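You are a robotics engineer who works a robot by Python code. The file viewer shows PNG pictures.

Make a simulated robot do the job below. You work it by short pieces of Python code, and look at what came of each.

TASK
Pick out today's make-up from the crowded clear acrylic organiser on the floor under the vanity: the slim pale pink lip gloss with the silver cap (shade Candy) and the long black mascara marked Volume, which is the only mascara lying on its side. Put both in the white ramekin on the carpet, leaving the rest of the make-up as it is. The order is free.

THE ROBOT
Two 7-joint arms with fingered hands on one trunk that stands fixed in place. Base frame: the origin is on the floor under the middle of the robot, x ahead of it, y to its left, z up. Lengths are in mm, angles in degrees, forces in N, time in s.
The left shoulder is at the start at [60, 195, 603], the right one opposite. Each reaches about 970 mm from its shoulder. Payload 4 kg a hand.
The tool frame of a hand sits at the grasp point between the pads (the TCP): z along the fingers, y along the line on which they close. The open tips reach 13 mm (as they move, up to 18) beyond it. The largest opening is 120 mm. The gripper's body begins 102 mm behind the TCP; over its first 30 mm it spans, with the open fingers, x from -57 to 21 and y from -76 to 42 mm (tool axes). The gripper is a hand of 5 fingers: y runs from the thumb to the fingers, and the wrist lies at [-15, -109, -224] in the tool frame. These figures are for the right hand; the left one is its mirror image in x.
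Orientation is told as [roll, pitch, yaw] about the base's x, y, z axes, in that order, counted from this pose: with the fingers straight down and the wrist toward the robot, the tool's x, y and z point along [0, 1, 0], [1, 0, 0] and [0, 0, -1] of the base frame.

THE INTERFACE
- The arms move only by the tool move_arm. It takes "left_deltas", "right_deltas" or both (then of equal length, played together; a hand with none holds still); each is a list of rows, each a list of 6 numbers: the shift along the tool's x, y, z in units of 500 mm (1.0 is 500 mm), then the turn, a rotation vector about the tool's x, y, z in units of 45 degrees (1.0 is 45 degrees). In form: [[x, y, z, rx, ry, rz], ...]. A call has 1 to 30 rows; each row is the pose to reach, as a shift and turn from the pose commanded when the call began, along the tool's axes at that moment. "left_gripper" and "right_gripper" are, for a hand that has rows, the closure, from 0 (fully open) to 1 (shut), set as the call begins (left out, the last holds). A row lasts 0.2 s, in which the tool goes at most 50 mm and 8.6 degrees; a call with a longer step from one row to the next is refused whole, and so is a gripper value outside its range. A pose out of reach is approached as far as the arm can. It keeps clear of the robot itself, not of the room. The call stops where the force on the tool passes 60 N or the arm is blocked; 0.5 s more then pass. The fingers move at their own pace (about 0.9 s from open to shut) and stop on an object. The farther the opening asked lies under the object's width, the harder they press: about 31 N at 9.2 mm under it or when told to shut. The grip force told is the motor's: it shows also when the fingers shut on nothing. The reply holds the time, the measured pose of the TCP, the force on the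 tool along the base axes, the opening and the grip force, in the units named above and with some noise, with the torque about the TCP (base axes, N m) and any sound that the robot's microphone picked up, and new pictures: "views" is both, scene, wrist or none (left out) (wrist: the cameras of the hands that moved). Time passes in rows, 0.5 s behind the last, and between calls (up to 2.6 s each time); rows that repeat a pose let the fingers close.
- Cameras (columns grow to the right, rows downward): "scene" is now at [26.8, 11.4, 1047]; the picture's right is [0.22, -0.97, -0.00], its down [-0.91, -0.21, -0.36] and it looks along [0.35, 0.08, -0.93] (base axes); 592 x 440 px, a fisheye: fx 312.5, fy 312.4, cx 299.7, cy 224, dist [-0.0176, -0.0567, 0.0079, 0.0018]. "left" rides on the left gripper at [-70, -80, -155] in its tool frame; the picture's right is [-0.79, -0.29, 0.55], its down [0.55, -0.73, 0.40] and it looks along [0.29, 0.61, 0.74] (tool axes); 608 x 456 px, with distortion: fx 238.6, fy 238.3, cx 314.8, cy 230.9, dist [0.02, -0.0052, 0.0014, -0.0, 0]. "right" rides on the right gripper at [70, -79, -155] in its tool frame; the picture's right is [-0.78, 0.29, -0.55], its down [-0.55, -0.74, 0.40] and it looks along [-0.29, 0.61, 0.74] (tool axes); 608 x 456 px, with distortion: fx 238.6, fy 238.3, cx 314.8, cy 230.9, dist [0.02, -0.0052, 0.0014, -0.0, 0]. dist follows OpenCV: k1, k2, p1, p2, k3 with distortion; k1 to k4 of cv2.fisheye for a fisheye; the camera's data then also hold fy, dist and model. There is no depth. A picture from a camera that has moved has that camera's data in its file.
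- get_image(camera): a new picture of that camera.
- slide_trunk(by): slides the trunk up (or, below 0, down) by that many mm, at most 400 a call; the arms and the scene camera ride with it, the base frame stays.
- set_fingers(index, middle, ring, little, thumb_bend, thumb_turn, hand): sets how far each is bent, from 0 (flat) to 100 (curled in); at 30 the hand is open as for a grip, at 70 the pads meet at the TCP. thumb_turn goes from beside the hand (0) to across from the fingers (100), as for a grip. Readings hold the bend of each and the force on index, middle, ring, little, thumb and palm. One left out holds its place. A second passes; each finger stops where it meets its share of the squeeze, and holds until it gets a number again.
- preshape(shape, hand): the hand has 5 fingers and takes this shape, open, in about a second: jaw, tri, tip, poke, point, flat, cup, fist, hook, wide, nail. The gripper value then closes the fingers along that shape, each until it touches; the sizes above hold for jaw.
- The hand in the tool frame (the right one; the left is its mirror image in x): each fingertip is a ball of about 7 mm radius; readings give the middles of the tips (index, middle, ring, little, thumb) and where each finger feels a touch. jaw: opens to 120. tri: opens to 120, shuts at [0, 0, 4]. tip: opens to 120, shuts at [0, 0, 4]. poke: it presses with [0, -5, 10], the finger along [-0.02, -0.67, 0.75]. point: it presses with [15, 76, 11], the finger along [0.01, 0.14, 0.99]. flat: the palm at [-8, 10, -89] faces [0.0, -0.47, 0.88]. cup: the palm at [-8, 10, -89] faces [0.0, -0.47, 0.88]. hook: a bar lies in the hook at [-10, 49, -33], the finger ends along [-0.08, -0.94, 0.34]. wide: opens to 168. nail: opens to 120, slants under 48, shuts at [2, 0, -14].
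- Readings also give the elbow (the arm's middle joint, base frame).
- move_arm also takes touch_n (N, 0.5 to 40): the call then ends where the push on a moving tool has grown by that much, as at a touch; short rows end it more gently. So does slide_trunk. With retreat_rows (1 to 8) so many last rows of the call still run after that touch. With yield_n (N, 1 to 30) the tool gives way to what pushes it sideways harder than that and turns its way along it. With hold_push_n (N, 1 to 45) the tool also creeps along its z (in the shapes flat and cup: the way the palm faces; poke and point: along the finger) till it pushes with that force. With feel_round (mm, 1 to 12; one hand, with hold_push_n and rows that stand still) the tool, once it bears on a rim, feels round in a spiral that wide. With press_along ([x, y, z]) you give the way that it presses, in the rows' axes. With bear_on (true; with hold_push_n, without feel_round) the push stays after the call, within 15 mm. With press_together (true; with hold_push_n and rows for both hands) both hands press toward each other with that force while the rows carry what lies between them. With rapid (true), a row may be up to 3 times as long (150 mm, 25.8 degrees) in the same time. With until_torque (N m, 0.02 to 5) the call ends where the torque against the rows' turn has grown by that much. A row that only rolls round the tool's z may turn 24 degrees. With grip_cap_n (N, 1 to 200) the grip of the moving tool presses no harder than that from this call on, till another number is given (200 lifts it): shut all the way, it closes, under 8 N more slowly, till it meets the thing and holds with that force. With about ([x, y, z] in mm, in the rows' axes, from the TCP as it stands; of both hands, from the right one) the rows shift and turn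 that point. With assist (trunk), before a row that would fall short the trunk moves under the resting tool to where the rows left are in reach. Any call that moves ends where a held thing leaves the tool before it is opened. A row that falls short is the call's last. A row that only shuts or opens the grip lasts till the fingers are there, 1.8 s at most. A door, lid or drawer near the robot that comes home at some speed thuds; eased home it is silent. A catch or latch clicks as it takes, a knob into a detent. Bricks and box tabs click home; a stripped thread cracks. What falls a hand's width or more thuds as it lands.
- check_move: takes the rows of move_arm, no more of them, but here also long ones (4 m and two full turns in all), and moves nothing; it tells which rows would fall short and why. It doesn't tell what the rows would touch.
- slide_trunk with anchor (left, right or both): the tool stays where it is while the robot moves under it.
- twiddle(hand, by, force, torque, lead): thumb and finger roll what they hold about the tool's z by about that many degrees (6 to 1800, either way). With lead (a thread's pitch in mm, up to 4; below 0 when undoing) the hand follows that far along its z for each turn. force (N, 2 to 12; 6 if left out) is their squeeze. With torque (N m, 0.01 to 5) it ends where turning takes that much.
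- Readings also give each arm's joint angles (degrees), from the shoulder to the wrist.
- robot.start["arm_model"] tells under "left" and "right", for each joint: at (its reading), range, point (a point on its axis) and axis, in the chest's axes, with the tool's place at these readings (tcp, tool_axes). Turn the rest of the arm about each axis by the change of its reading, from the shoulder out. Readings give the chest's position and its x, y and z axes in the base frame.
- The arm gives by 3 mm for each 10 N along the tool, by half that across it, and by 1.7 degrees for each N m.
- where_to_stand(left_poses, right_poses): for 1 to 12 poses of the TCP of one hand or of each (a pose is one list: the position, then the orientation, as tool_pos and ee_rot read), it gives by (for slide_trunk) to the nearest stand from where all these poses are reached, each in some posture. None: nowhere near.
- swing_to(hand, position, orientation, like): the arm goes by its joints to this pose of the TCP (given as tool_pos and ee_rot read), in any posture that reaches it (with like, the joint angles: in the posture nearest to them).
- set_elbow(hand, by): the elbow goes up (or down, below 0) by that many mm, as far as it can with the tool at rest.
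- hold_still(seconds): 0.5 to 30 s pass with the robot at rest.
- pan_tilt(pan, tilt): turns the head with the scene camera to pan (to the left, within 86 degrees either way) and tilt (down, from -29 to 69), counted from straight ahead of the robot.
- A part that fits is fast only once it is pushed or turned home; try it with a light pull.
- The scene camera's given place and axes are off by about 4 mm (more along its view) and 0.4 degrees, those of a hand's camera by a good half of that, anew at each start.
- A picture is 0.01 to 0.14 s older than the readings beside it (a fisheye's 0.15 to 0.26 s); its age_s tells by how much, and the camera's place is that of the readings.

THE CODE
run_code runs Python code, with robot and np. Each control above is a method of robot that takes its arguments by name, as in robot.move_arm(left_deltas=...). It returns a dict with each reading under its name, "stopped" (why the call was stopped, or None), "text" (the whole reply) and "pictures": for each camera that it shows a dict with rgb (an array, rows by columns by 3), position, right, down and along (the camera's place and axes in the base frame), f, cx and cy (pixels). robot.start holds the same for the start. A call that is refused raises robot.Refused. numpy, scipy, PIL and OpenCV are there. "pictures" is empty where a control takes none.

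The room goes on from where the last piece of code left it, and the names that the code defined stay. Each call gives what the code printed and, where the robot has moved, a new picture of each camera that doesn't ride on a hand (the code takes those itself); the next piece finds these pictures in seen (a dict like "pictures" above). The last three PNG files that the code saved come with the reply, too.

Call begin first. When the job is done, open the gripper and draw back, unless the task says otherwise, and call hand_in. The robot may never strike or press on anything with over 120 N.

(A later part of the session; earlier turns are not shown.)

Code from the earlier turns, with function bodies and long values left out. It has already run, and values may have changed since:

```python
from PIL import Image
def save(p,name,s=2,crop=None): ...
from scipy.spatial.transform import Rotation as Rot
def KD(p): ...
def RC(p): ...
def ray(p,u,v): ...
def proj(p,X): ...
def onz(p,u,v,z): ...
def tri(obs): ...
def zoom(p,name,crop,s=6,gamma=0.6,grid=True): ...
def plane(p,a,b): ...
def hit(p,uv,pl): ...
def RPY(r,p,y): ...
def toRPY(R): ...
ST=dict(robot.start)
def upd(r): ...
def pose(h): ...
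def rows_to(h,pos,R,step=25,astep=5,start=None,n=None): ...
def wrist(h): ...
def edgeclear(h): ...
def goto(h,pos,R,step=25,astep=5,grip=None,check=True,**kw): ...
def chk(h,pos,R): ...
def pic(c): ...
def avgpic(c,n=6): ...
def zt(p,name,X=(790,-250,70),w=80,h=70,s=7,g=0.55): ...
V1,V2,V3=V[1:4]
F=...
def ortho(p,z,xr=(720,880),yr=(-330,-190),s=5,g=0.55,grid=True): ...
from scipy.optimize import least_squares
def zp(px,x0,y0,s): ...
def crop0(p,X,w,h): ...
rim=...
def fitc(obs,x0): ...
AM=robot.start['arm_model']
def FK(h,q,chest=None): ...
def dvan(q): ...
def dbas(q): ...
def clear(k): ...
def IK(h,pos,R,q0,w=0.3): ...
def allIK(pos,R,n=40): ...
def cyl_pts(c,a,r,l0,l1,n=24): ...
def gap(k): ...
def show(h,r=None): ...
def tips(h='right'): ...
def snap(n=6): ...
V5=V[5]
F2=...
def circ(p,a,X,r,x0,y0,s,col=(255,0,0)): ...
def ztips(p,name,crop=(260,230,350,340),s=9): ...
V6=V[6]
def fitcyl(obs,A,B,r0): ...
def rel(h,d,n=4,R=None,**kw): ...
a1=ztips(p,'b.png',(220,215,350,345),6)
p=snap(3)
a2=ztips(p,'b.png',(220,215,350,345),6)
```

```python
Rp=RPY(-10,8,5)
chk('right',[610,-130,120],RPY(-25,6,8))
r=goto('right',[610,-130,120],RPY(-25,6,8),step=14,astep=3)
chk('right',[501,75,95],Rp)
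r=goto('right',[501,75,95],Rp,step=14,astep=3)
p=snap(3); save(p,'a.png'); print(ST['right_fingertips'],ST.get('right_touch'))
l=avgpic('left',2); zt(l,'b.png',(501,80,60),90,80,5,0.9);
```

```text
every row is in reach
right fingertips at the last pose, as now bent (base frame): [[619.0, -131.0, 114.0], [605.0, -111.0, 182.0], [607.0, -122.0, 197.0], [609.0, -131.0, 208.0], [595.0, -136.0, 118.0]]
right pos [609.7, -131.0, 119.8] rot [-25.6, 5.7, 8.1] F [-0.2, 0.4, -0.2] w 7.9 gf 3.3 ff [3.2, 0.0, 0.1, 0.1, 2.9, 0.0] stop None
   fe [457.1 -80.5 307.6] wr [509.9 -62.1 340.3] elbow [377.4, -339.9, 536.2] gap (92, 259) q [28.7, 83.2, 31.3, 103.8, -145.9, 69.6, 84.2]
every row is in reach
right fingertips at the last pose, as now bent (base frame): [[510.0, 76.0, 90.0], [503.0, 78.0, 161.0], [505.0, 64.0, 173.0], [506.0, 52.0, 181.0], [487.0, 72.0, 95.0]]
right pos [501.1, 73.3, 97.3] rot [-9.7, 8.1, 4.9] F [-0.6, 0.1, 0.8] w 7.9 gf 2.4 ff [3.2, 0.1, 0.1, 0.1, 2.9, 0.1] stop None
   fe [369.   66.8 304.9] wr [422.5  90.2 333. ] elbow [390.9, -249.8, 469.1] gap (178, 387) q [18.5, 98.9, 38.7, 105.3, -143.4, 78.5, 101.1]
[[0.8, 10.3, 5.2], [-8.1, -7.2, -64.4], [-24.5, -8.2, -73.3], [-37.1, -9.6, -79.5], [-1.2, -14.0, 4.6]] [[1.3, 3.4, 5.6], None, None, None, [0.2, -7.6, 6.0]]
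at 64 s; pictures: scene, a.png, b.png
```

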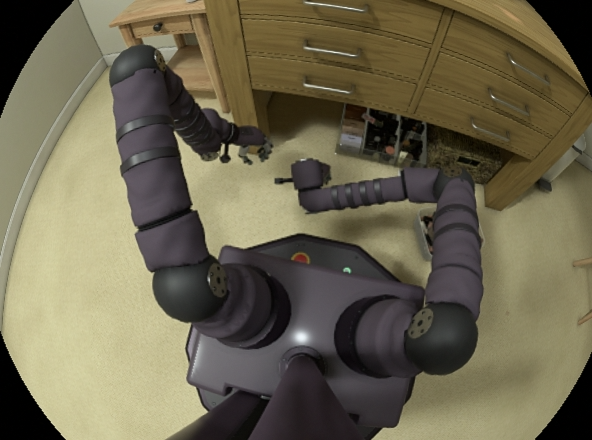

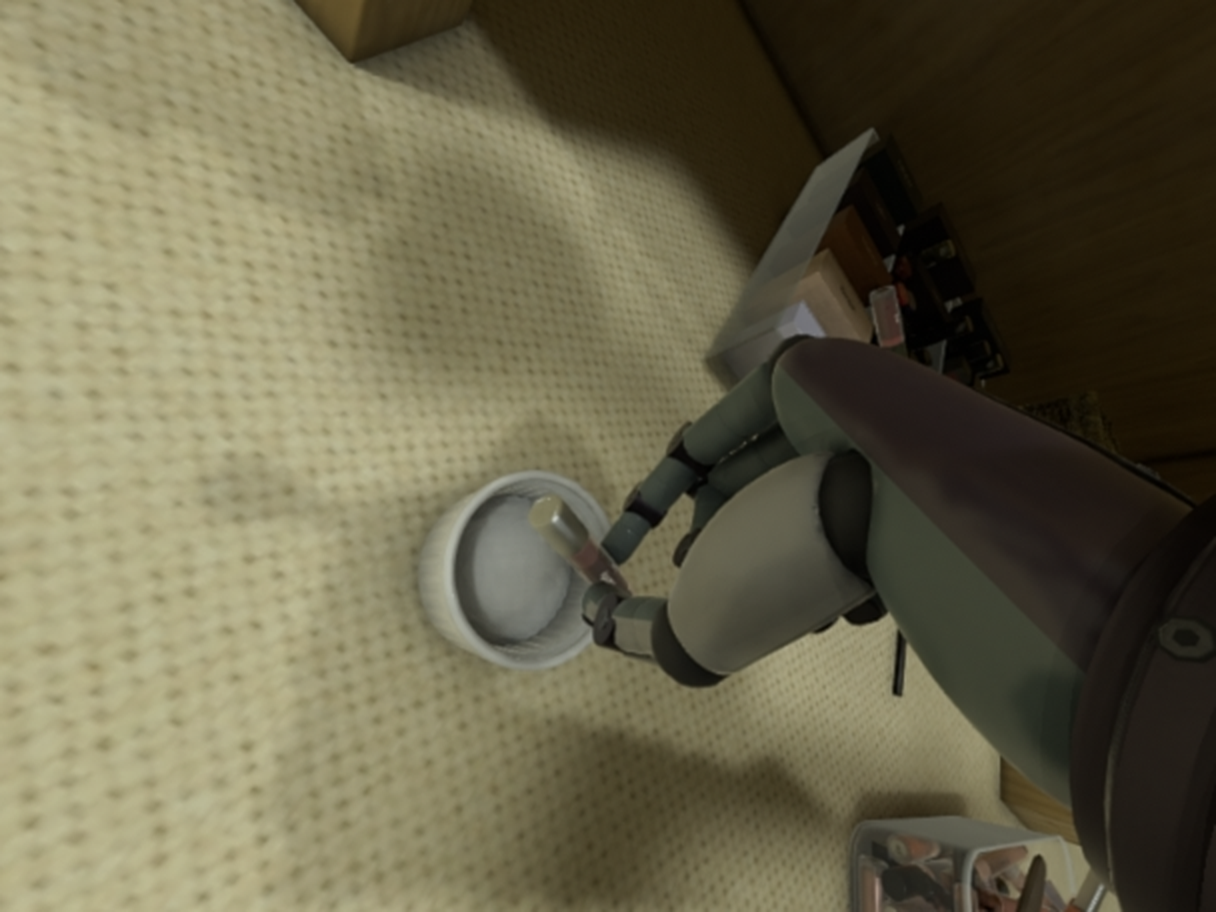

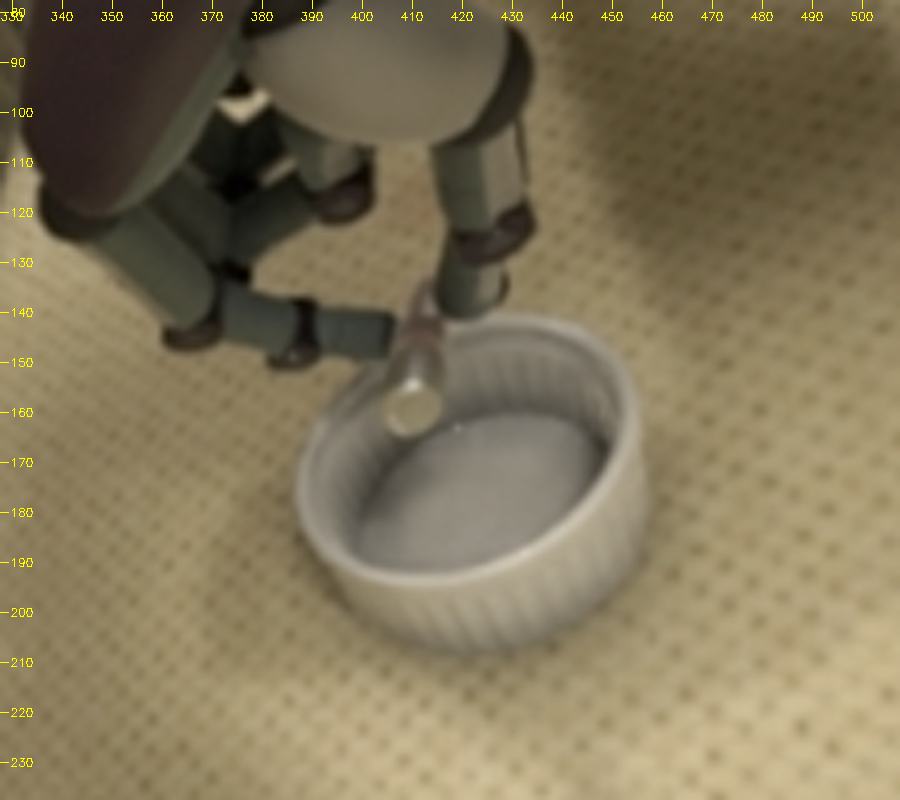

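```python
pp,Rr=p['pose']
for nm,o in {'DIP':[(p,322,252),(l,386,144)],'PIP':[(p,345,226),(l,369,138)],'thIP':[(p,304,312),(l,426,124)],'cap':[(p,272.5,256),(l,410,159.5)],'tipI':[(p,308,274),(l,402,145)]}.items():
    X,e=tri(o); print(nm,X,e,'tool',Rr.T@(X-pp))
zoom(p,'a.png',(200,225,330,345),7,0.8)
rimL=(l,zp([(303,490),(340,390),(520,320),(610,355),(635,420),(590,505),(500,568),(410,582),(335,550)],*crop0(l,(501,80,60),90,80),5))
print(fitc(rim+[rimL],[501,80,45,42]))
rimR=(p,[(226,287),(234,257),(264,238.5),(290,248),(294,320),(265,332),(238,319)])
print(fitc(rim+[rimL,rimR],[501,80,45,42]))
for z in(44,47,50): 
    P_=np.array([onz(p,u,v,z) for u,v in rimR[1]]); s=least_squares(lambda x:np.linalg.norm(P_[:,:2]-x[:2],axis=1)-x[2],[500,80,42]); print(z,s.x,s.fun)
```

```text
DIP [533.7  75.2  95.7] [0.5, 0.5] tool [-1.3 32.2 -2.7]
PIP [543.8  87.5 126.3] [1.5, 1.5] tool [  4.6  39.  -36. ]
thIP [483.4  67.5 102.5] [0.9, 0.9] tool [ -4.6 -18.9  -1.7]
cap [500.4 110.2  97.5] [0.3, 0.3] tool [36.2  2.1 -6.6]
tipI [519.1  65.8  76.8] [0.4, 0.4] tool [-5.9 19.7 19.2]
(array([503. ,  80.3,  43.8,  42.7]), np.float64(2.4698172463005363))
(array([502.9,  79.6,  43.8,  42.5]), np.float64(3.6730960870125955))
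44 [502.9  76.5  42.1] [-0.4  0.8  0.7 -1.3  1.  -0.2 -0.7]
47 [501.9  77.7  41.5] [-0.4  0.8  0.7 -1.2  0.9 -0.2 -0.7]
50 [500.9  79.   40.9] [-0.4  0.8  0.7 -1.2  0.9 -0.2 -0.7]
at 64 s; pictures: a.png
```

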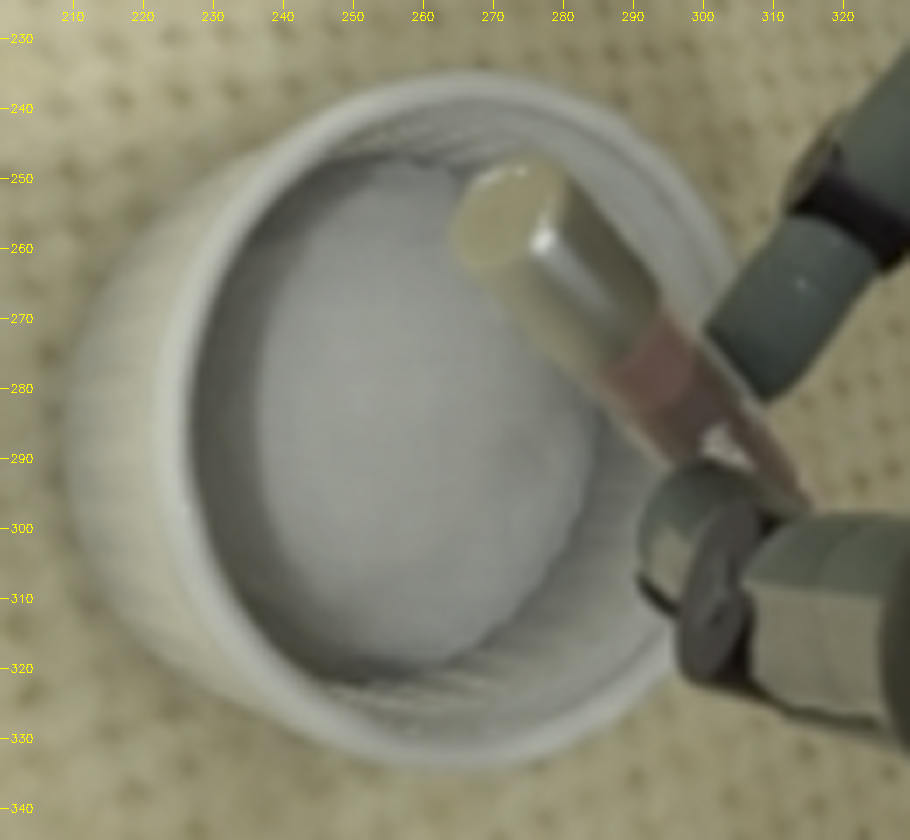

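```python
Rp=RPY(-10,2,3)
r=goto('right',[497,74,62],Rp,step=6,astep=2)
p=snap(2); l=avgpic('left',2)
a1=zoom(p,'a.png',(230,220,370,360),5,0.8); a2=zt(l,'b.png',(501,80,50),70,70,5,0.9)
Image.fromarray(np.hstack([a1,a2])).save('a.png')
r=goto('right',[497,74,42],Rp,step=3,touch_n=2)
p=snap(2); l=avgpic('left',2)
a1=zoom(p,'b.png',(230,220,370,360),5,0.8); a2=zt(l,'b.png',(501,80,50),70,70,5,0.9)
Image.fromarray(np.hstack([a1,a2])).save('b.png'); print(ST.get('right_touch'))
```

```text
right pos [498.0, 76.3, 60.7] rot [-10.0, 1.9, 2.9] F [-0.1, -0.4, 0.5] w 7.9 gf 2.8 ff [3.2, 0.0, 0.1, 0.0, 3.1, 0.1] stop None
   fe [348.8  57.3 258.6] wr [394.8  93.3 286.9] elbow [398.9, -215.0, 480.0] gap (207, 392) q [12.1, 98.5, 28.4, 102.9, -148.2, 75.7, 115.5]
right pos [495.4, 72.8, 43.0] rot [-10.1, 2.2, 3.1] F [-0.2, 0.3, -1.2] w 7.9 gf 3.4 ff [3.2, 0.0, 0.0, 0.0, 3.1, 0.0] stop None
   fe [349.6  54.2 244. ] wr [394.2  93.  270.6] elbow [401.5, -204.9, 484.0] gap (205, 393) q [9.6, 98.3, 25.0, 101.3, -147.4, 72.8, 118.5]
[[0.3, 3.8, 5.8], None, None, None, [-0.1, -9.1, 5.8]]
at 69 s; pictures: scene, a.png, b.png
```

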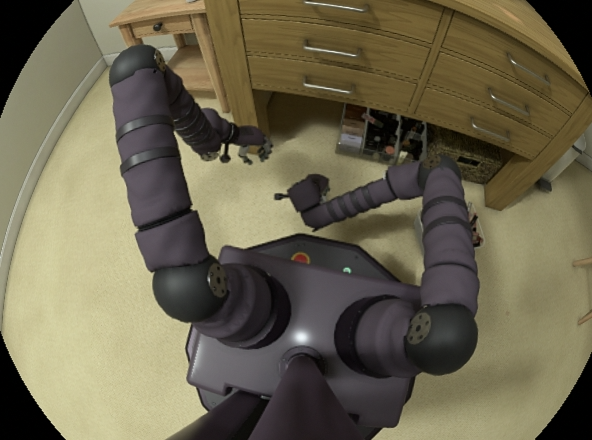

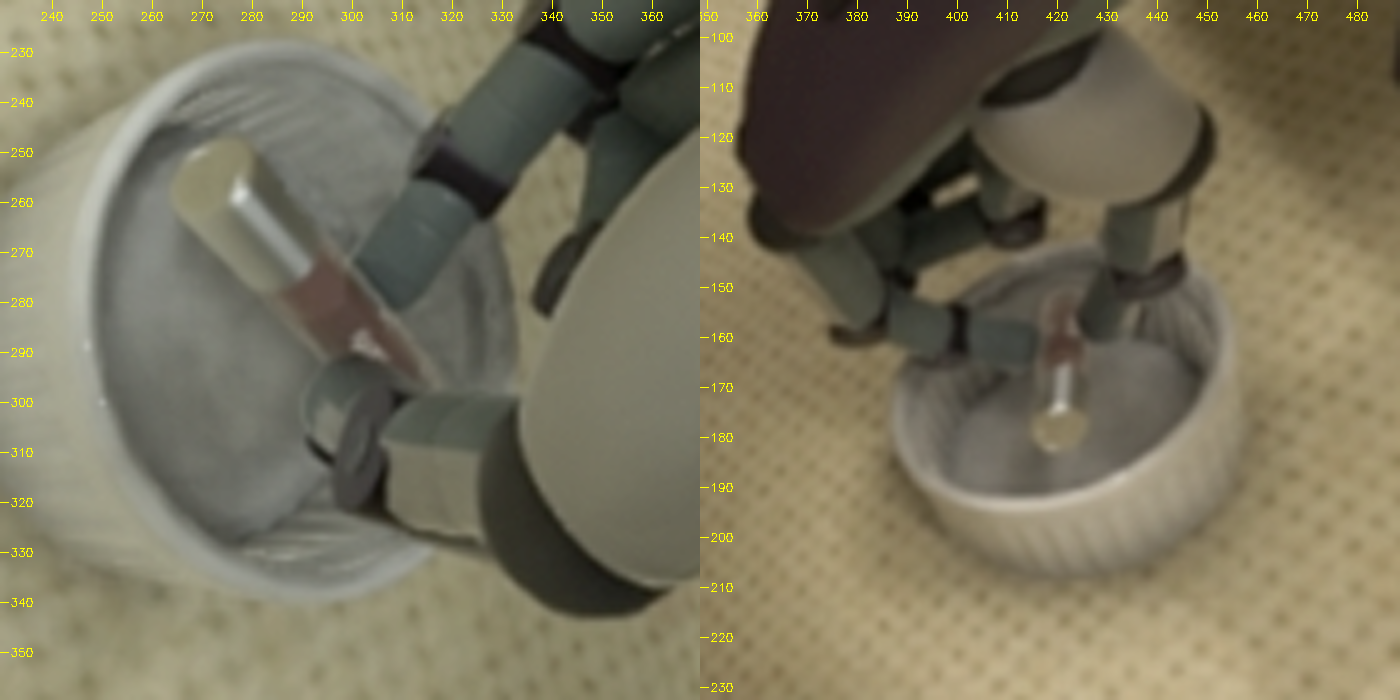

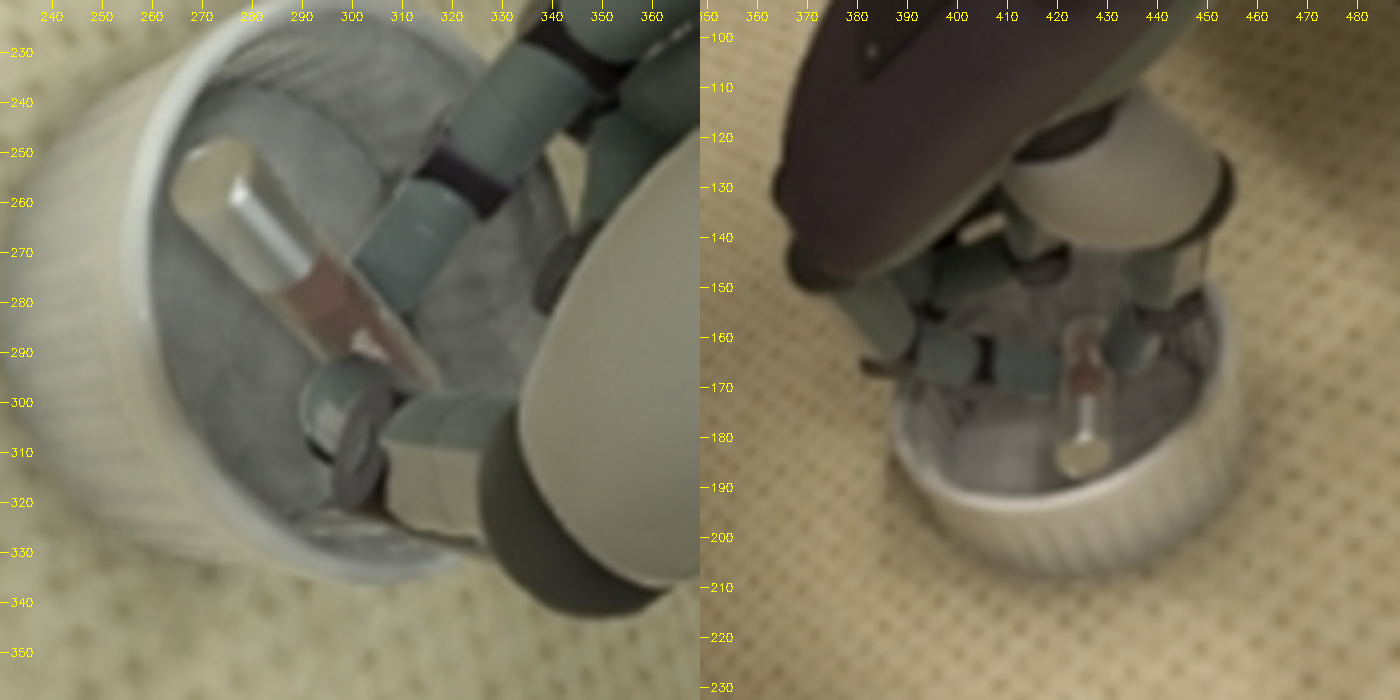

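```python
rel('right',[0,0,-11],n=8,touch_n=1.5); print(ST.get('right_touch'))
r=upd(robot.move_arm(right_deltas=[[0]*6]*4,right_gripper=0.83)); show('right'); print([x for x in r['text'].split('\n') if 'sound' in x or 'heard' in x])
p=snap(2); l=avgpic('left',2)
a1=zoom(p,'b.png',(230,220,370,360),5,0.8); a2=zt(l,'b.png',(501,80,50),70,70,5,0.9)
Image.fromarray(np.hstack([a1,a2])).save('a.png')
```

```text
right pos [496.1, 73.0, 32.0] rot [-10.1, 2.3, 3.1] F [0.8, 0.1, -1.3] w 7.9 gf 2.8 ff [3.3, 0.0, 0.0, 0.1, 3.1, 0.0] stop None
   fe [350.3  54.1 233.5] wr [394.9  93.1 259.9] elbow [399.8, -201.0, 479.8] gap (206, 390) q [9.5, 99.5, 24.3, 99.6, -147.9, 71.9, 118.7]
[[0.9, 3.7, 5.3], None, None, None, [0.7, -7.9, 4.6]]
right pos [496.2, 73.1, 32.3] rot [-10.1, 2.4, 2.9] F [1.6, -0.4, 0.9] w 20.6 gf 0.1 ff [0.0, 0.0, 0.1, 0.0, 1.4, 0.1] stop None
   fe [351.   53.8 233.9] wr [395.6  92.8 260.2] elbow [399.8, -201.0, 479.8] gap (206, 390) q [9.5, 99.4, 24.3, 99.6, -147.8, 71.9, 118.6]
[]
at 73 s; pictures: scene, b.png, a.png
```

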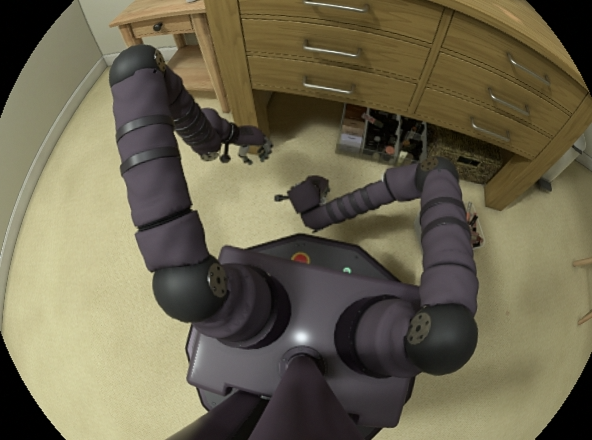

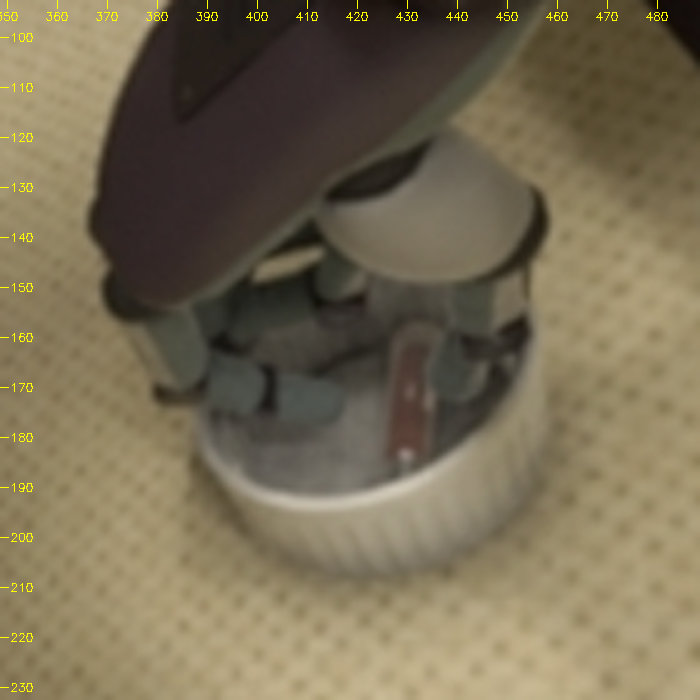

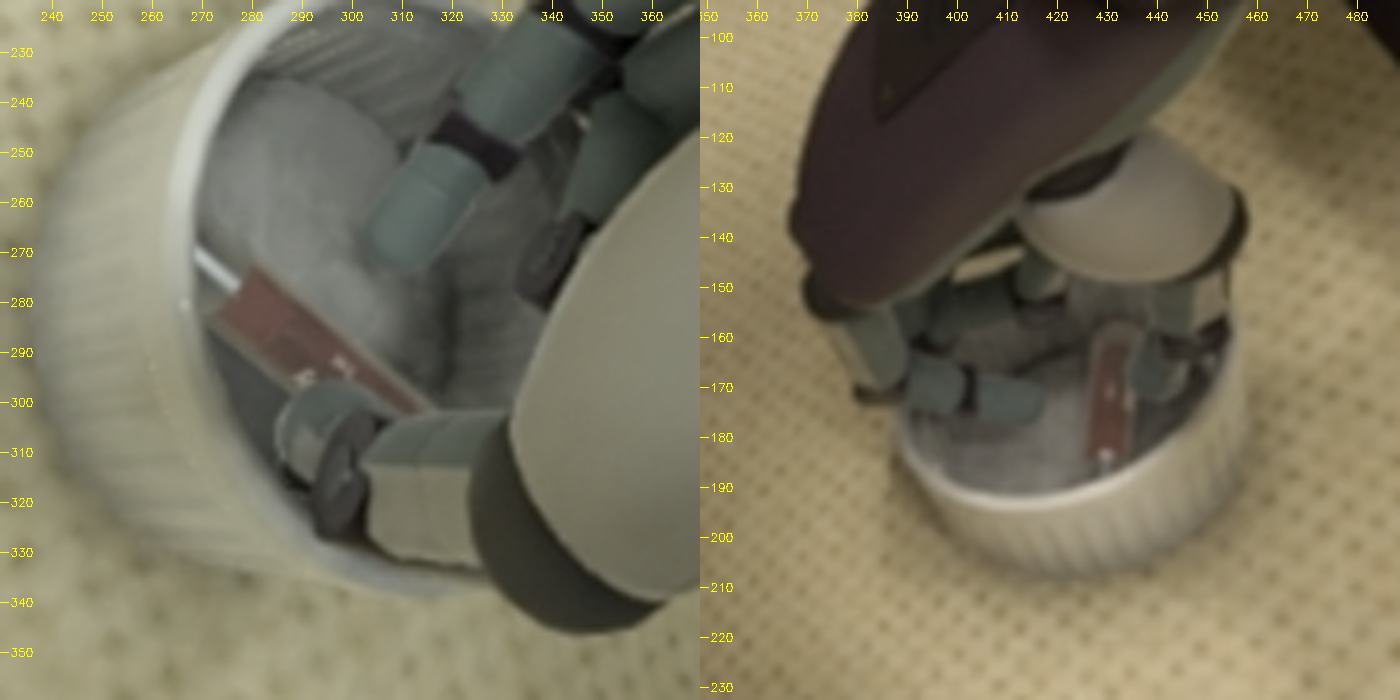

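```python
r=goto('right',[498,75,110],RPY(-12,4,5),step=8)
l=avgpic('left',2); zt(l,'b.png',(501,80,30),60,60,6,0.9)
r=goto('right',[620,-150,130],RPY(-30,3,20),step=18,astep=3,grip=0.78)
mobs=[(V2,[(187,341),(205,335.5),(240,326.5),(180,372.5),(210,363),(245,349)]),
      (V3,[(272,367),(290,358),(303,351),(275,393.5),(295,381),(310,371)]),
      (V1,[(243,288),(270,284.5),(245,306),(262,303),(276,299.5)]),
      (V5,[(288,186),(303,193),(293,204),(305,211)]),
      (V6,[(277,239),(300,244)])]
A,B,rr,res=fitcyl(mobs,[772,-220,70],[815,-267,69],8.5); print(A,B,rr,res)
zt(V6,'a.png',(810,-260,70),60,50,9,0.45)
for ro,pi,ya in[(-35,0,43),(-40,-3,43),(-40,-3,35),(-45,-3,43)]:
    print(ro,pi,ya); chk('right',[817,-268,75],RPY(ro,pi,ya))
```

```text
right pos [497.1, 76.2, 110.8] rot [-11.7, 3.7, 4.9] F [-0.7, -0.6, 0.0] w 19.3 gf 0.1 ff [0.1, 0.0, 0.0, 0.0, 0.0, 0.0] stop None
   fe [353.9  61.9 312.7] wr [400.1  99.1 339.2] elbow [411.1, -211.6, 535.2] gap (185, 419) q [8.0, 90.3, 29.5, 109.2, -139.9, 75.4, 113.8]
right pos [621.1, -150.0, 129.0] rot [-30.0, 3.3, 20.2] F [-0.1, 0.4, 0.0] w 23.4 gf 0.0 ff [0.1, 0.0, 0.0, 0.0, 0.1, 0.0] stop None
   fe [ 452.2 -129.2  308.2] wr [495.  -90.6 337.9] elbow [390.9, -317.3, 605.6] gap (97, 248) q [19.4, 72.9, 15.3, 107.3, -153.0, 57.0, 92.0]
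[ 773.9 -218.1   62.6] [ 815.9 -266.1   67.9] 9.375077827881215 [ 0.3  0.6 -0.1 -0.2  1.   0.3  0.3  0.2  0.6 -0.1 -0.1 -0.5  0.4 -0.8 -0.1  1.   0.8 -1.4  0.  -2.7 -1.3  0.9  0.9]
-35 0 43
right hand would fall short: row 3, 4, 5, 6 (row 3: joint 5 at its end (1 is at the shoulder); short by 16.0 mm and 2.0 degrees; another posture of the arm reaches the last pose; with assist the robot looks for a place from which the rows are in reach)
right fingertips at the last pose, as now bent (base frame): [[834.0, -257.0, 72.0], [795.0, -256.0, 127.0], [797.0, -262.0, 144.0], [801.0, -267.0, 157.0], [804.0, -284.0, 73.0]]
-40 -3 43
right hand would fall short: row 3, 4, 5, 6 (row 3: joint 5 at its end (1 is at the shoulder); short by 39.0 mm and 4.0 degrees; another posture of the arm reaches the last pose; with assist the robot looks for a place from which the rows are in reach)
right fingertips at the last pose, as now bent (base frame): [[835.0, -257.0, 74.0], [790.0, -254.0, 124.0], [791.0, -260.0, 142.0], [793.0, -265.0, 155.0], [804.0, -284.0, 72.0]]
-40 -3 35
right hand would fall short: row 3, 4, 5, 6 (row 3: joint 5 at its end (1 is at the shoulder); short by 11.0 mm and 1.0 degrees; another posture of the arm reaches the last pose; with assist the robot looks for a place from which the rows are in reach)
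right fingertips at the last pose, as now bent (base frame): [[836.0, -259.0, 74.0], [792.0, -250.0, 124.0], [792.0, -256.0, 142.0], [794.0, -262.0, 155.0], [802.0, -282.0, 72.0]]
-45 -3 43
right hand would fall short: row 3, 4, 5, 6 (row 3: joint 5 at its end (1 is at the shoulder); short by 40.0 mm and 5.0 degrees; another posture of the arm reaches the last pose; with assist the robot looks for a place from which the rows are in reach)
right fingertips at the last pose, as now bent (base frame): [[835.0, -257.0, 74.0], [787.0, -251.0, 122.0], [787.0, -255.0, 139.0], [789.0, -260.0, 153.0], [804.0, -285.0, 72.0]]
at 79 s; pictures: scene, b.png, a.png
```

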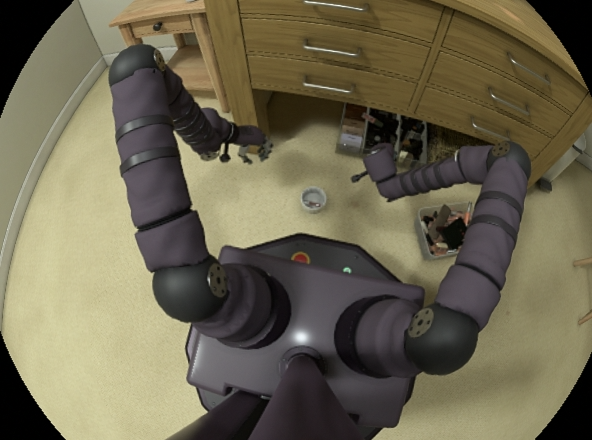

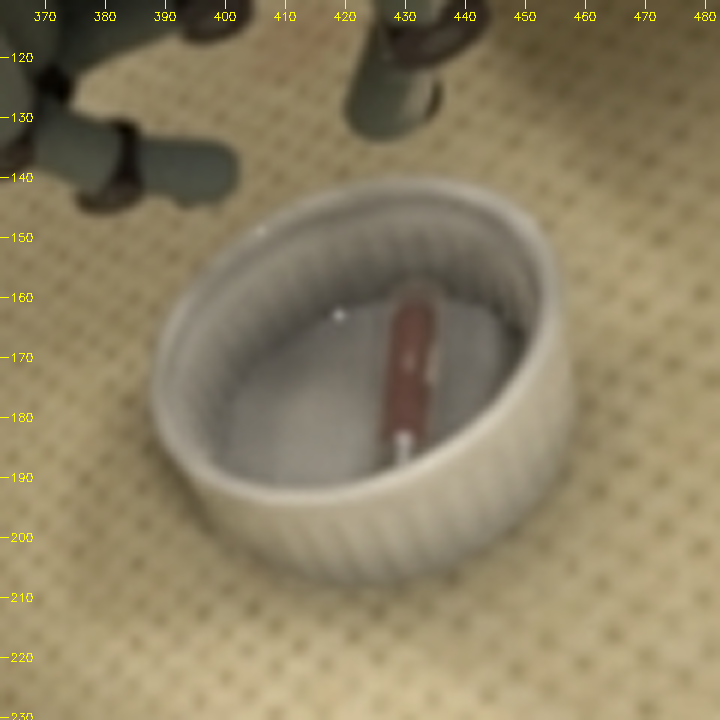

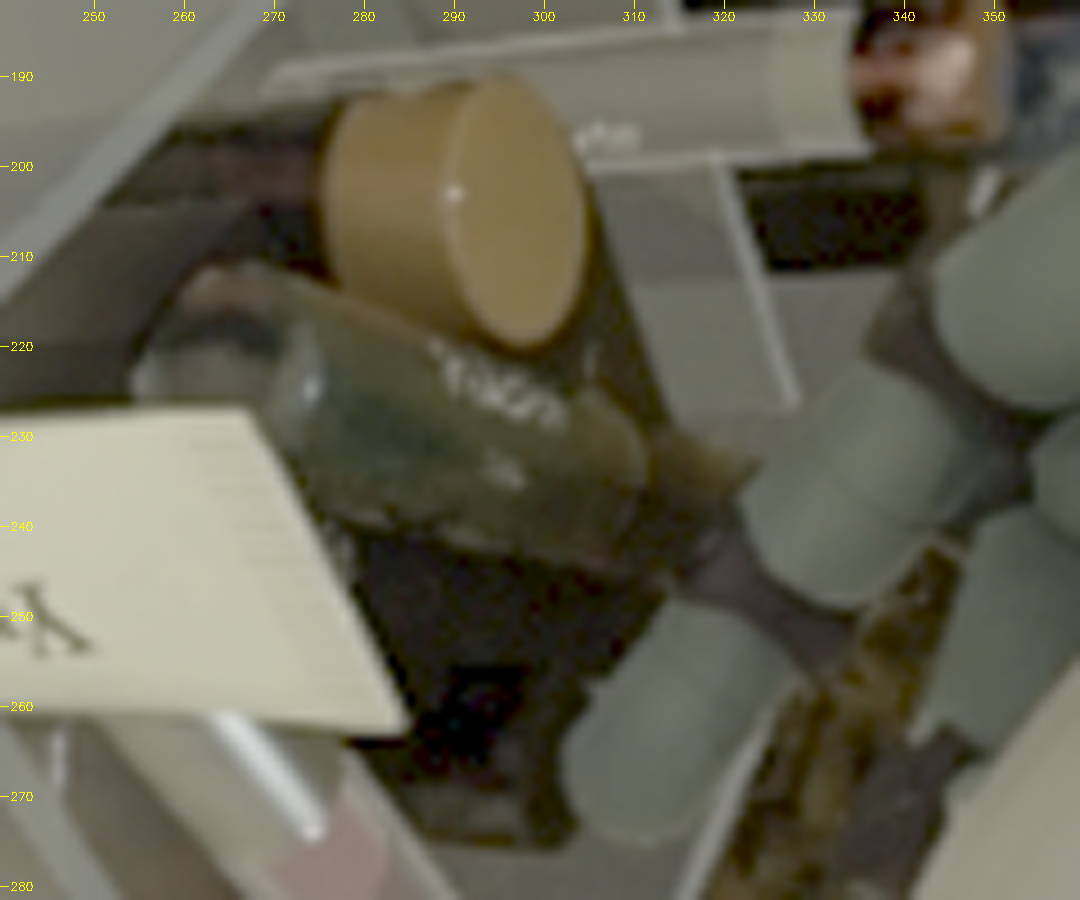

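```python
def IKs(pos,R,q3,q0):
    rg=np.array(AM['right']['range'])
    def f(q):
        k=FK('right',q); return np.r_[k['tcp']-pos,Rot.from_matrix(k['R']@R.T).as_rotvec(degrees=True)*5,(q[2]-q3)*1.0]
    s=least_squares(f,np.clip(q0,rg[:,0]+.1,rg[:,1]-.1),bounds=(rg[:,0],rg[:,1])); return s.x,np.linalg.norm(s.fun[:6])
for nm,pos,o in [('grasp',[817,-268,72],(-45,-6,43)),('grasp',[817,-268,72],(-48,-8,43)),('lift',[817,-268,90],(-48,-12,43)),('lift',[815,-268,112],(-48,-20,43)),('out',[760,-268,115],(-48,-20,43)),('out',[700,-230,125],(-45,-15,43))]:
    print(nm,pos,o); q0=np.array([22,91,22,55,0,-24,-102.])
    for q3 in(-10,10,25,40,55):
        qq,e=IKs(np.array(pos,float),RPY(*o),q3,q0);k=FK('right',qq);print('   ',qq,round(e,1),'fe',k['fe'],'el',k['pts'][3],gap(k))
```

```text
grasp [817, -268, 72] (-45, -6, 43)
    [  5.   91.8 -10.   55.3  -2.3 -28.2 -64.3] 0.0 fe [ 627.5 -181.7  238.3] el [ 408.8 -212.6  517.1] (50, 33)
    [ 15.4  89.6  10.   55.1  -1.6 -25.4 -87.4] 0.0 fe [ 640.  -190.8  259.3] el [ 401.4 -264.3  512.6] (40, 33)
    [  23.3   90.5   25.    54.6    0.6  -23.2 -106.3] 0.0 fe [ 648.4 -204.9  272.8] el [ 389.4 -298.5  497.9] (32, 33)
    [  30.8   93.4   40.    53.7    4.5  -21.1 -127.1] 0.0 fe [ 654.6 -225.4  282.2] el [ 372.9 -325.9  474.6] (26, 33)
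    [  37.4   98.3   55.    52.4   10.3  -19.2 -150.2] 0.0 fe [ 656.9 -251.1  284.4] el [ 352.9 -343.8  444. ] (30, 33)
grasp [817, -268, 72] (-48, -8, 43)
    [  5.2  92.9 -10.   55.7  -1.8 -33.3 -65.3] 0.0 fe [ 618.9 -178.4  226.3] el [ 407.8 -211.1  510.6] (61, 37)
    [ 15.8  90.6  10.   56.5  -5.  -31.  -85.5] 0.0 fe [ 628.6 -185.9  245.4] el [ 400.2 -264.5  506.4] (52, 37)
    [  23.9   91.4   25.    56.7   -6.   -28.7 -101.6] 0.0 fe [ 635.2 -197.   258.1] el [ 387.4 -300.   491.6] (50, 37)
    [  31.7   94.3   40.    56.6   -5.5  -26.1 -119.3] 0.0 fe [ 640.7 -213.3  268.3] el [ 369.6 -328.2  467.8] (44, 37)
    [  38.5   99.3   55.    56.    -3.   -23.2 -139.3] 0.0 fe [ 644.  -234.9  273.9] el [ 348.1 -346.3  436.7] (45, 37)
lift [817, -268, 90] (-48, -12, 43)
    [  5.3  90.2 -10.   60.8  -5.2 -38.4 -60.5] 0.0 fe [ 609.  -184.7  233.1] el [ 409.9 -217.6  526. ] (62, 36)
    [ 16.7  87.8  10.   61.7  -9.6 -35.5 -79.6] 0.0 fe [ 617.4 -190.8  251.9] el [ 400.2 -275.6  520.5] (56, 36)
    [ 25.4  88.7  25.   62.1 -11.4 -32.6 -94.9] 0.0 fe [ 623.5 -200.4  264.9] el [ 385.5 -313.8  503.6] (50, 36)
    [  33.6   92.    40.    62.2  -11.6  -29.1 -111.8] 0.0 fe [ 629. -215.  276.] el [ 365.5 -343.9  477. ] (45, 36)
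    [  41.    97.5   55.    61.7   -9.3  -25.1 -131.5] 0.0 fe [ 633.1 -235.6  283.1] el [ 341.6 -362.8  442.4] (45, 36)
lift [815, -268, 112] (-48, -20, 43)
    [  6.3  87.8 -10.   66.4 -10.3 -48.  -52.9] 0.0 fe [ 590.5 -196.4  232.3] el [ 410.4 -228.5  537.3] (73, 39)
    [ 18.7  85.4  10.   68.  -17.4 -44.  -69.9] 0.0 fe [ 596.3 -200.7  250.1] el [ 397.4 -292.   530.4] (70, 39)
    [ 28.1  86.5  25.   68.8 -21.3 -39.8 -83.3] 0.0 fe [ 600.8 -207.9  262.7] el [ 379.3 -333.2  511.1] (65, 39)
    [ 37.1  90.2  40.   69.3 -23.7 -34.7 -98.3] 0.0 fe [ 605.4 -219.2  274.3] el [ 355.3 -365.2  480.8] (53, 39)
    [  45.    96.4   55.    69.2  -23.3  -28.7 -116. ] 0.0 fe [ 609.7 -236.2  283.8] el [ 327.3 -384.1  441.7] (48, 39)
out [760, -268, 115] (-48, -20, 43)
    [  6.1  82.7 -10.   81.5  -9.8 -57.8 -54.8] 0.0 fe [ 536.1 -196.6  237.4] el [ 411.3 -238.4  567.8] (106, 88)
    [ 21.3  80.   10.   83.  -17.1 -53.  -72.6] 0.0 fe [ 542.3 -201.9  255.8] el [ 391.5 -317.3  556.5] (105, 88)
    [ 32.7  81.6  25.   83.8 -21.  -48.1 -86.5] 0.0 fe [ 546.9 -210.   268.4] el [ 365.8 -367.2  531. ] (96, 88)
    [  43.7   86.4   40.    84.2  -23.2  -42.1 -102. ] 0.0 fe [ 551.4 -222.5  279.7] el [ 331.8 -405.2  491.6] (84, 88)
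    [  53.7   94.4   55.    84.1  -22.6  -34.7 -120.9] 0.0 fe [ 555.6 -241.5  288.5] el [ 291.3 -425.4  439.5] (76, 88)
out [700, -230, 125] (-45, -15, 43)
    [  0.4  76.9 -10.   96.1  -3.6 -59.9 -58.5] 0.0 fe [ 489.6 -159.5  270.9] el [ 411.4 -217.4  613. ] (121, 153)
    [ 18.1  74.   10.   97.1  -8.4 -56.1 -78.5] 0.0 fe [ 498.5 -166.6  290.3] el [ 393.6 -311.   598. ] (121, 153)
    [ 31.4  75.9  25.   97.5 -10.6 -52.3 -94. ] 0.0 fe [ 504.8 -176.9  302.9] el [ 366.9 -370.7  567.4] (114, 153)
    [  44.4   81.4   40.    97.7  -11.3  -47.5 -111.5] 0.0 fe [ 510.7 -192.6  313.4] el [ 328.7 -418.1  519.7] (103, 153)
    [  56.8   91.2   55.    97.3   -9.5  -41.8 -133.2] 0.0 fe [ 515.3 -215.8  319.4] el [ 278.3 -444.8  453.1] (96, 153)
at 79 s; pictures: none, as the robot has not moved
```

```python
r=goto('right',[540,-200,240],RPY(-10,0,30),step=18,astep=3)
print(FK('right',ST['right_joint angles'])['tcp'])
qa=np.array(ST['right_joint angles']); qb,e=IK('right',np.array([540,-200,240.]),RPY(-10,0,30),np.r_[qa[:4],qa[4]+200,-qa[5],qa[6]-195]); print(qb,e)
print([ (FK('right',qa+(qb-qa)*t)['tcp'].round(),gap(FK('right',qa+(qb-qa)*t))) for t in np.linspace(0,1,6)])
r=upd(robot.swing_to(hand='right',position=[540,-200,240],orientation=[-10,0,30],like=[float(x) for x in qb])); show('right')
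chk('right',[660,-230,140],RPY(-42,-18,43))
```

```text
right pos [539.3, -199.4, 238.5] rot [-10.5, -0.2, 30.2] F [0.8, 0.5, -0.5] w 23.4 gf 0.0 ff [0.0, 0.1, 0.0, 0.1, 0.0, 0.0] stop None
   fe [ 388.2 -262.5  423.6] wr [ 430.  -231.7  462.4] elbow [264.1, -460.2, 695.1] gap (127, 305) q [49.0, 50.0, 31.0, 129.7, -164.6, 31.7, 88.6]
[ 537.8 -199.5  240.2]
[  35.    44.6   33.   117.3   49.1  -23.4 -110.5] 0.004753094401680709
[(array([ 538., -199.,  240.]), (127, 305)), (array([ 506., -214.,  215.]), (111, 271)), (array([ 499., -191.,  216.]), (107, 258)), (array([ 525., -170.,  228.]), (106, 260)), (array([ 553., -178.,  237.]), (112, 273)), (array([ 540., -200.,  240.]), (120, 302))]
right pos [540.1, -200.6, 237.4] rot [-9.9, -0.1, 30.0] F [0.6, -0.3, 0.4] w 23.4 gf 0.1 ff [0.0, 0.0, 0.1, 0.0, 0.0, 0.0] stop None
   fe [ 481.4 -219.   502.2] wr [ 432.9 -234.2  462. ] elbow [295.1, -392.9, 749.8] gap (123, 302) q [32.9, 44.1, 30.8, 117.9, 45.9, -23.0, -106.0]
every row is in reach
right fingertips at the last pose, as now bent (base frame): [[677.0, -218.0, 143.0], [623.0, -222.0, 183.0], [620.0, -230.0, 199.0], [620.0, -238.0, 212.0], [648.0, -245.0, 131.0]]
at 88 s; pictures: scene
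```

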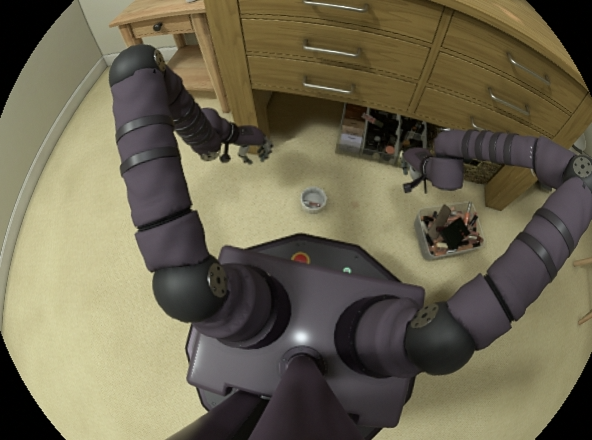

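```python
r=goto('right',[660,-230,145],RPY(-42,-16,43),step=15,astep=3,grip=0.76)
r=goto('right',[750,-255,125],RPY(-44,-16,43),step=10)
p7=snap(); save(p7,'a.png')
qq,e=IK('right',np.array([810,-262,110.]),RPY(-44,-16,43),ST['right_joint angles']); print('pred',qq,gap(FK('right',qq)))
qq,e=IK('right',np.array([812,-262,73.]),RPY(-44,-7,43),ST['right_joint angles']); print('pred',qq,gap(FK('right',qq)))
zt(p7,'b.png',(800,-255,70),70,60,8,0.45);
```

```text
right pos [661.2, -229.3, 143.4] rot [-42.1, -15.9, 43.0] F [0.7, 0.5, 0.2] w 26.4 gf 0.1 ff [0.1, 0.0, 0.0, 0.0, 0.0, 0.0] stop None
   fe [ 472.5 -197.1  335.9] wr [ 454.3 -233.1  285.2] elbow [324.8, -428.0, 559.2] gap (122, 190) q [44.0, 74.4, 35.6, 107.6, -11.4, -51.2, -103.9]
right pos [747.5, -254.8, 126.3] rot [-43.9, -15.8, 43.0] F [0.0, 0.2, 1.5] w 26.4 gf 0.1 ff [0.0, 0.1, 0.0, 0.0, 0.0, 0.0] stop None
   fe [ 554.8 -213.4  313.6] wr [ 537.8 -251.9  264.3] elbow [348.6, -398.1, 537.1] gap (62, 103) q [38.7, 79.5, 35.3, 87.9, -12.1, -40.1, -102.2]
pred [ 33.6  86.8  36.   68.8 -14.6 -29.9 -99.6] (32, 42)
pred [  25.1   89.9   27.5   57.    -0.5  -23.8 -107. ] (32, 38)
at 94 s; pictures: scene, a.png, b.png
```

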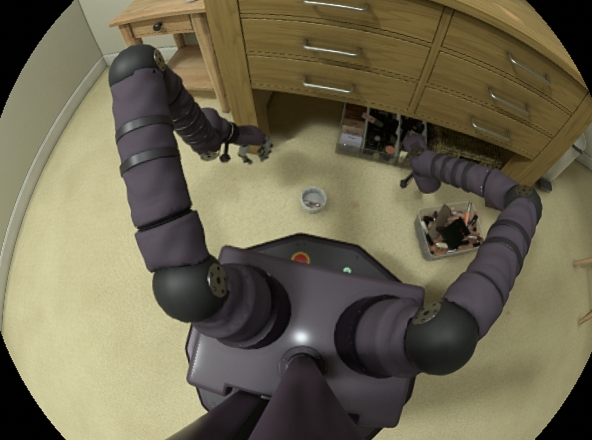

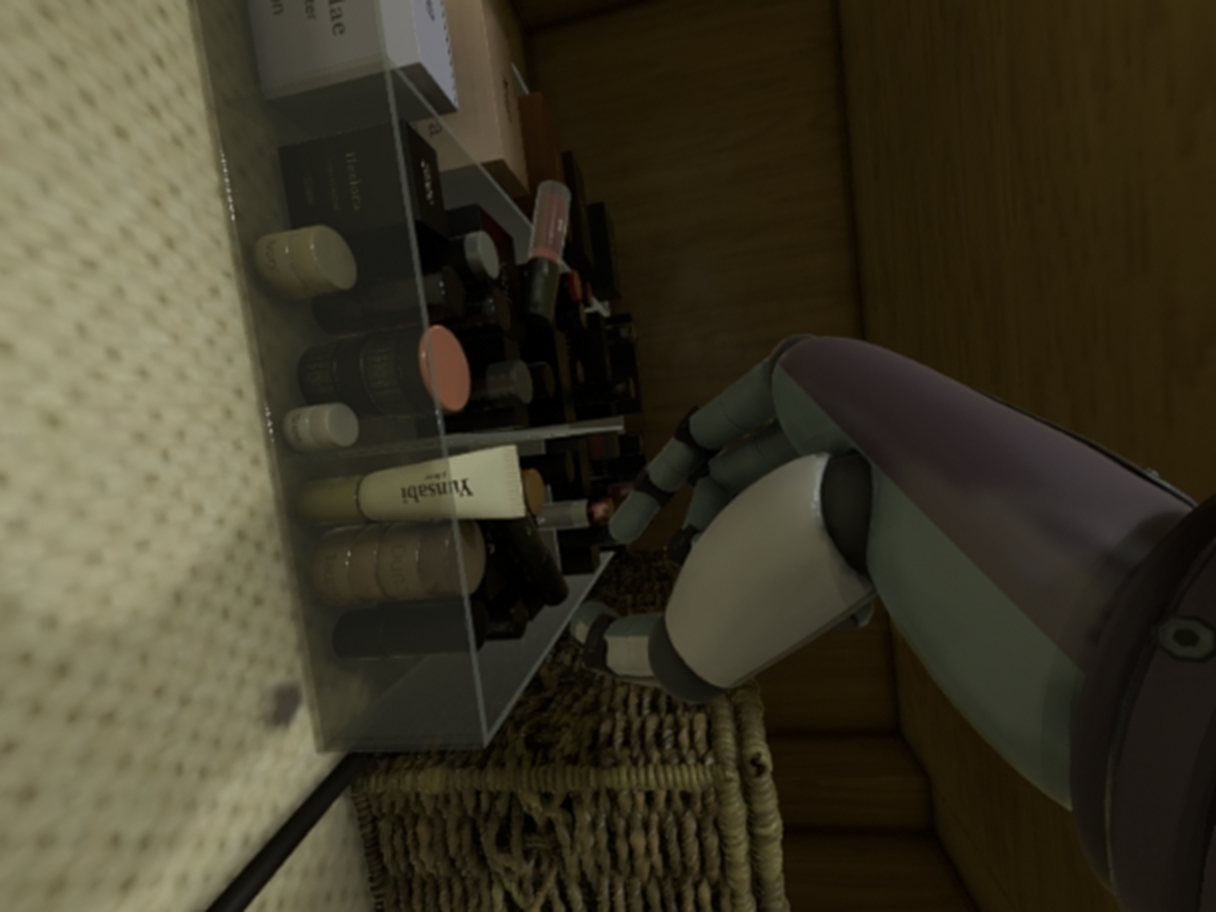

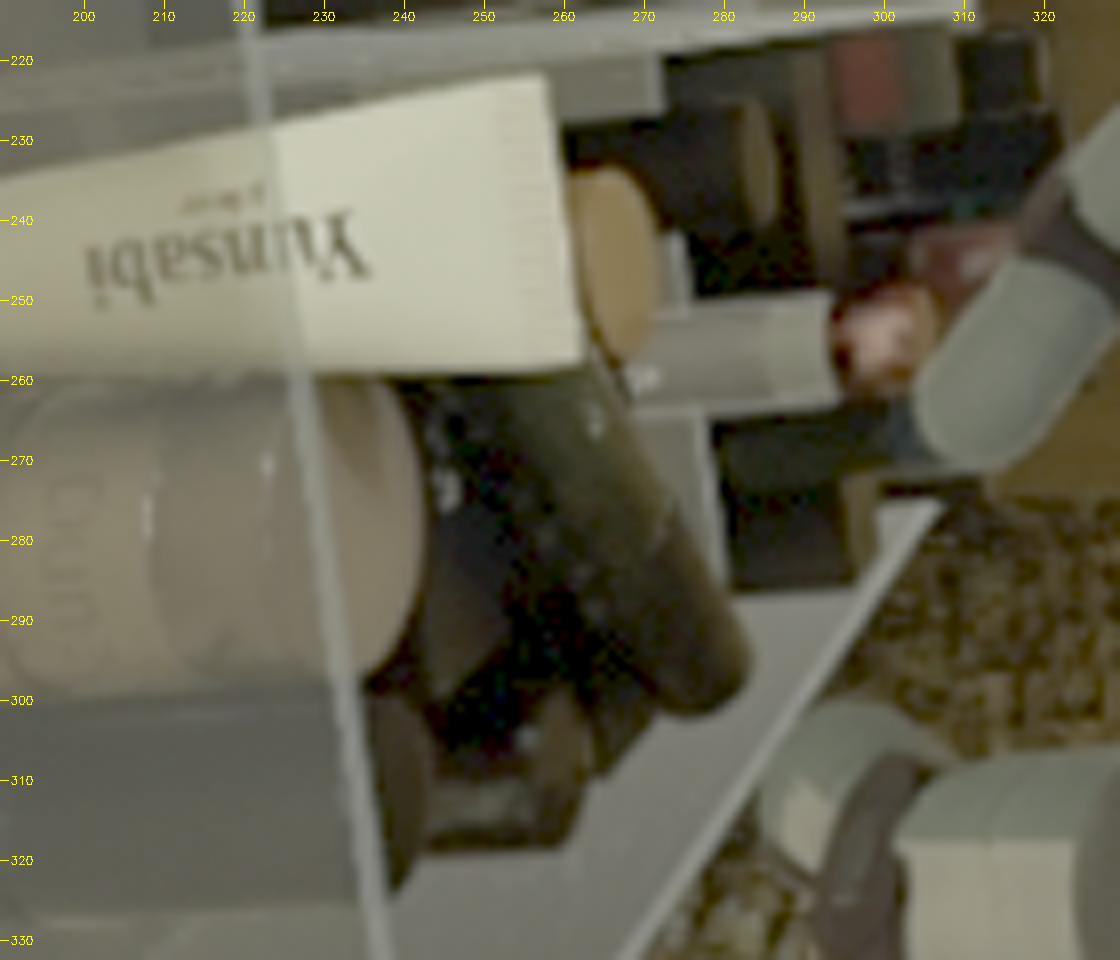

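```python
for k,uv in {'7ml':(264,265.3),'tubeR':(262.5,258.5),'tubeL':(257.5,221.7),'gold':(265.5,245)}.items(): print(k,*tri(F2[k]+[(p7,*uv)]))
print('nailcap',tri(F['nailcap']+[(p7,259,305)]))
print('box2corner',tri(F['box2 corner']+[(p7,264.5,309.5)]))
print('ash corner',tri(F['ashbox corner']+[(p7,253,292)]))
r=goto('right',[785,-260,115],RPY(-44,-16,43),step=7)
r=goto('right',[810,-263,98],RPY(-44,-12,43),step=5,touch_n=3)
p8=snap(); save(p8,'a.png'); print(tips()[[0,4]],ST['right_fingertips'])
ztips(p8,'b.png',(230,220,370,340),8);
```

```text
7ml [ 792.  -245.8   77.5] [1.2, 0.6, 1.0, 0.6, 0.8]
tubeR [ 746.6 -232.    95.5] [0.7, 0.5, 0.9, 0.4, 0.8]
tubeL [ 747.  -203.5   95.5] [1.4, 0.9, 0.2, 0.9]
gold [ 811.5 -229.9   75.4] [1.1, 0.9, 1.0, 0.2, 2.4]
nailcap (array([ 796.9, -288.6,   66.3]), [2.2, 0.8, 2.7])
box2corner (array([ 823.1, -302.7,   59.9]), [1.2, 0.8, 1.6])
ash corner (array([ 796.1, -273.9,   61.4]), [2.2, 0.7, 1.8])
right pos [785.4, -261.1, 115.4] rot [-44.1, -16.0, 43.0] F [0.9, -0.1, -0.1] w 26.4 gf 0.1 ff [0.0, 0.0, 0.0, 0.0, 0.0, 0.0] stop None
   fe [ 590.9 -217.7  300.6] wr [ 574.4 -256.5  251.3] elbow [356.8, -379.6, 516.2] gap (41, 66) q [36.6, 84.0, 36.6, 77.2, -13.7, -34.3, -101.8]
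right pos [809.1, -264.2, 97.8] rot [-44.0, -12.3, 43.1] F [-0.5, -0.5, 0.8] w 26.4 gf 0.1 ff [0.0, 0.0, 0.0, 0.0, 0.0, 0.0] stop None
   fe [ 625.8 -213.8  291.6] wr [ 606.4 -253.4  244. ] elbow [376.5, -342.1, 510.9] gap (30, 41) q [30.6, 86.9, 33.1, 65.8, -8.6, -28.2, -103.4]
[[ 827.2 -252.3   98.4]
 [ 795.9 -281.    90.8]] [[0.5, 20.7, 5.5], [-9.0, -8.7, -56.5], [-24.5, -9.7, -66.0], [-36.7, -11.3, -72.3], [-0.3, -22.4, 4.0]]
at 99 s; pictures: scene, a.png, b.png
```

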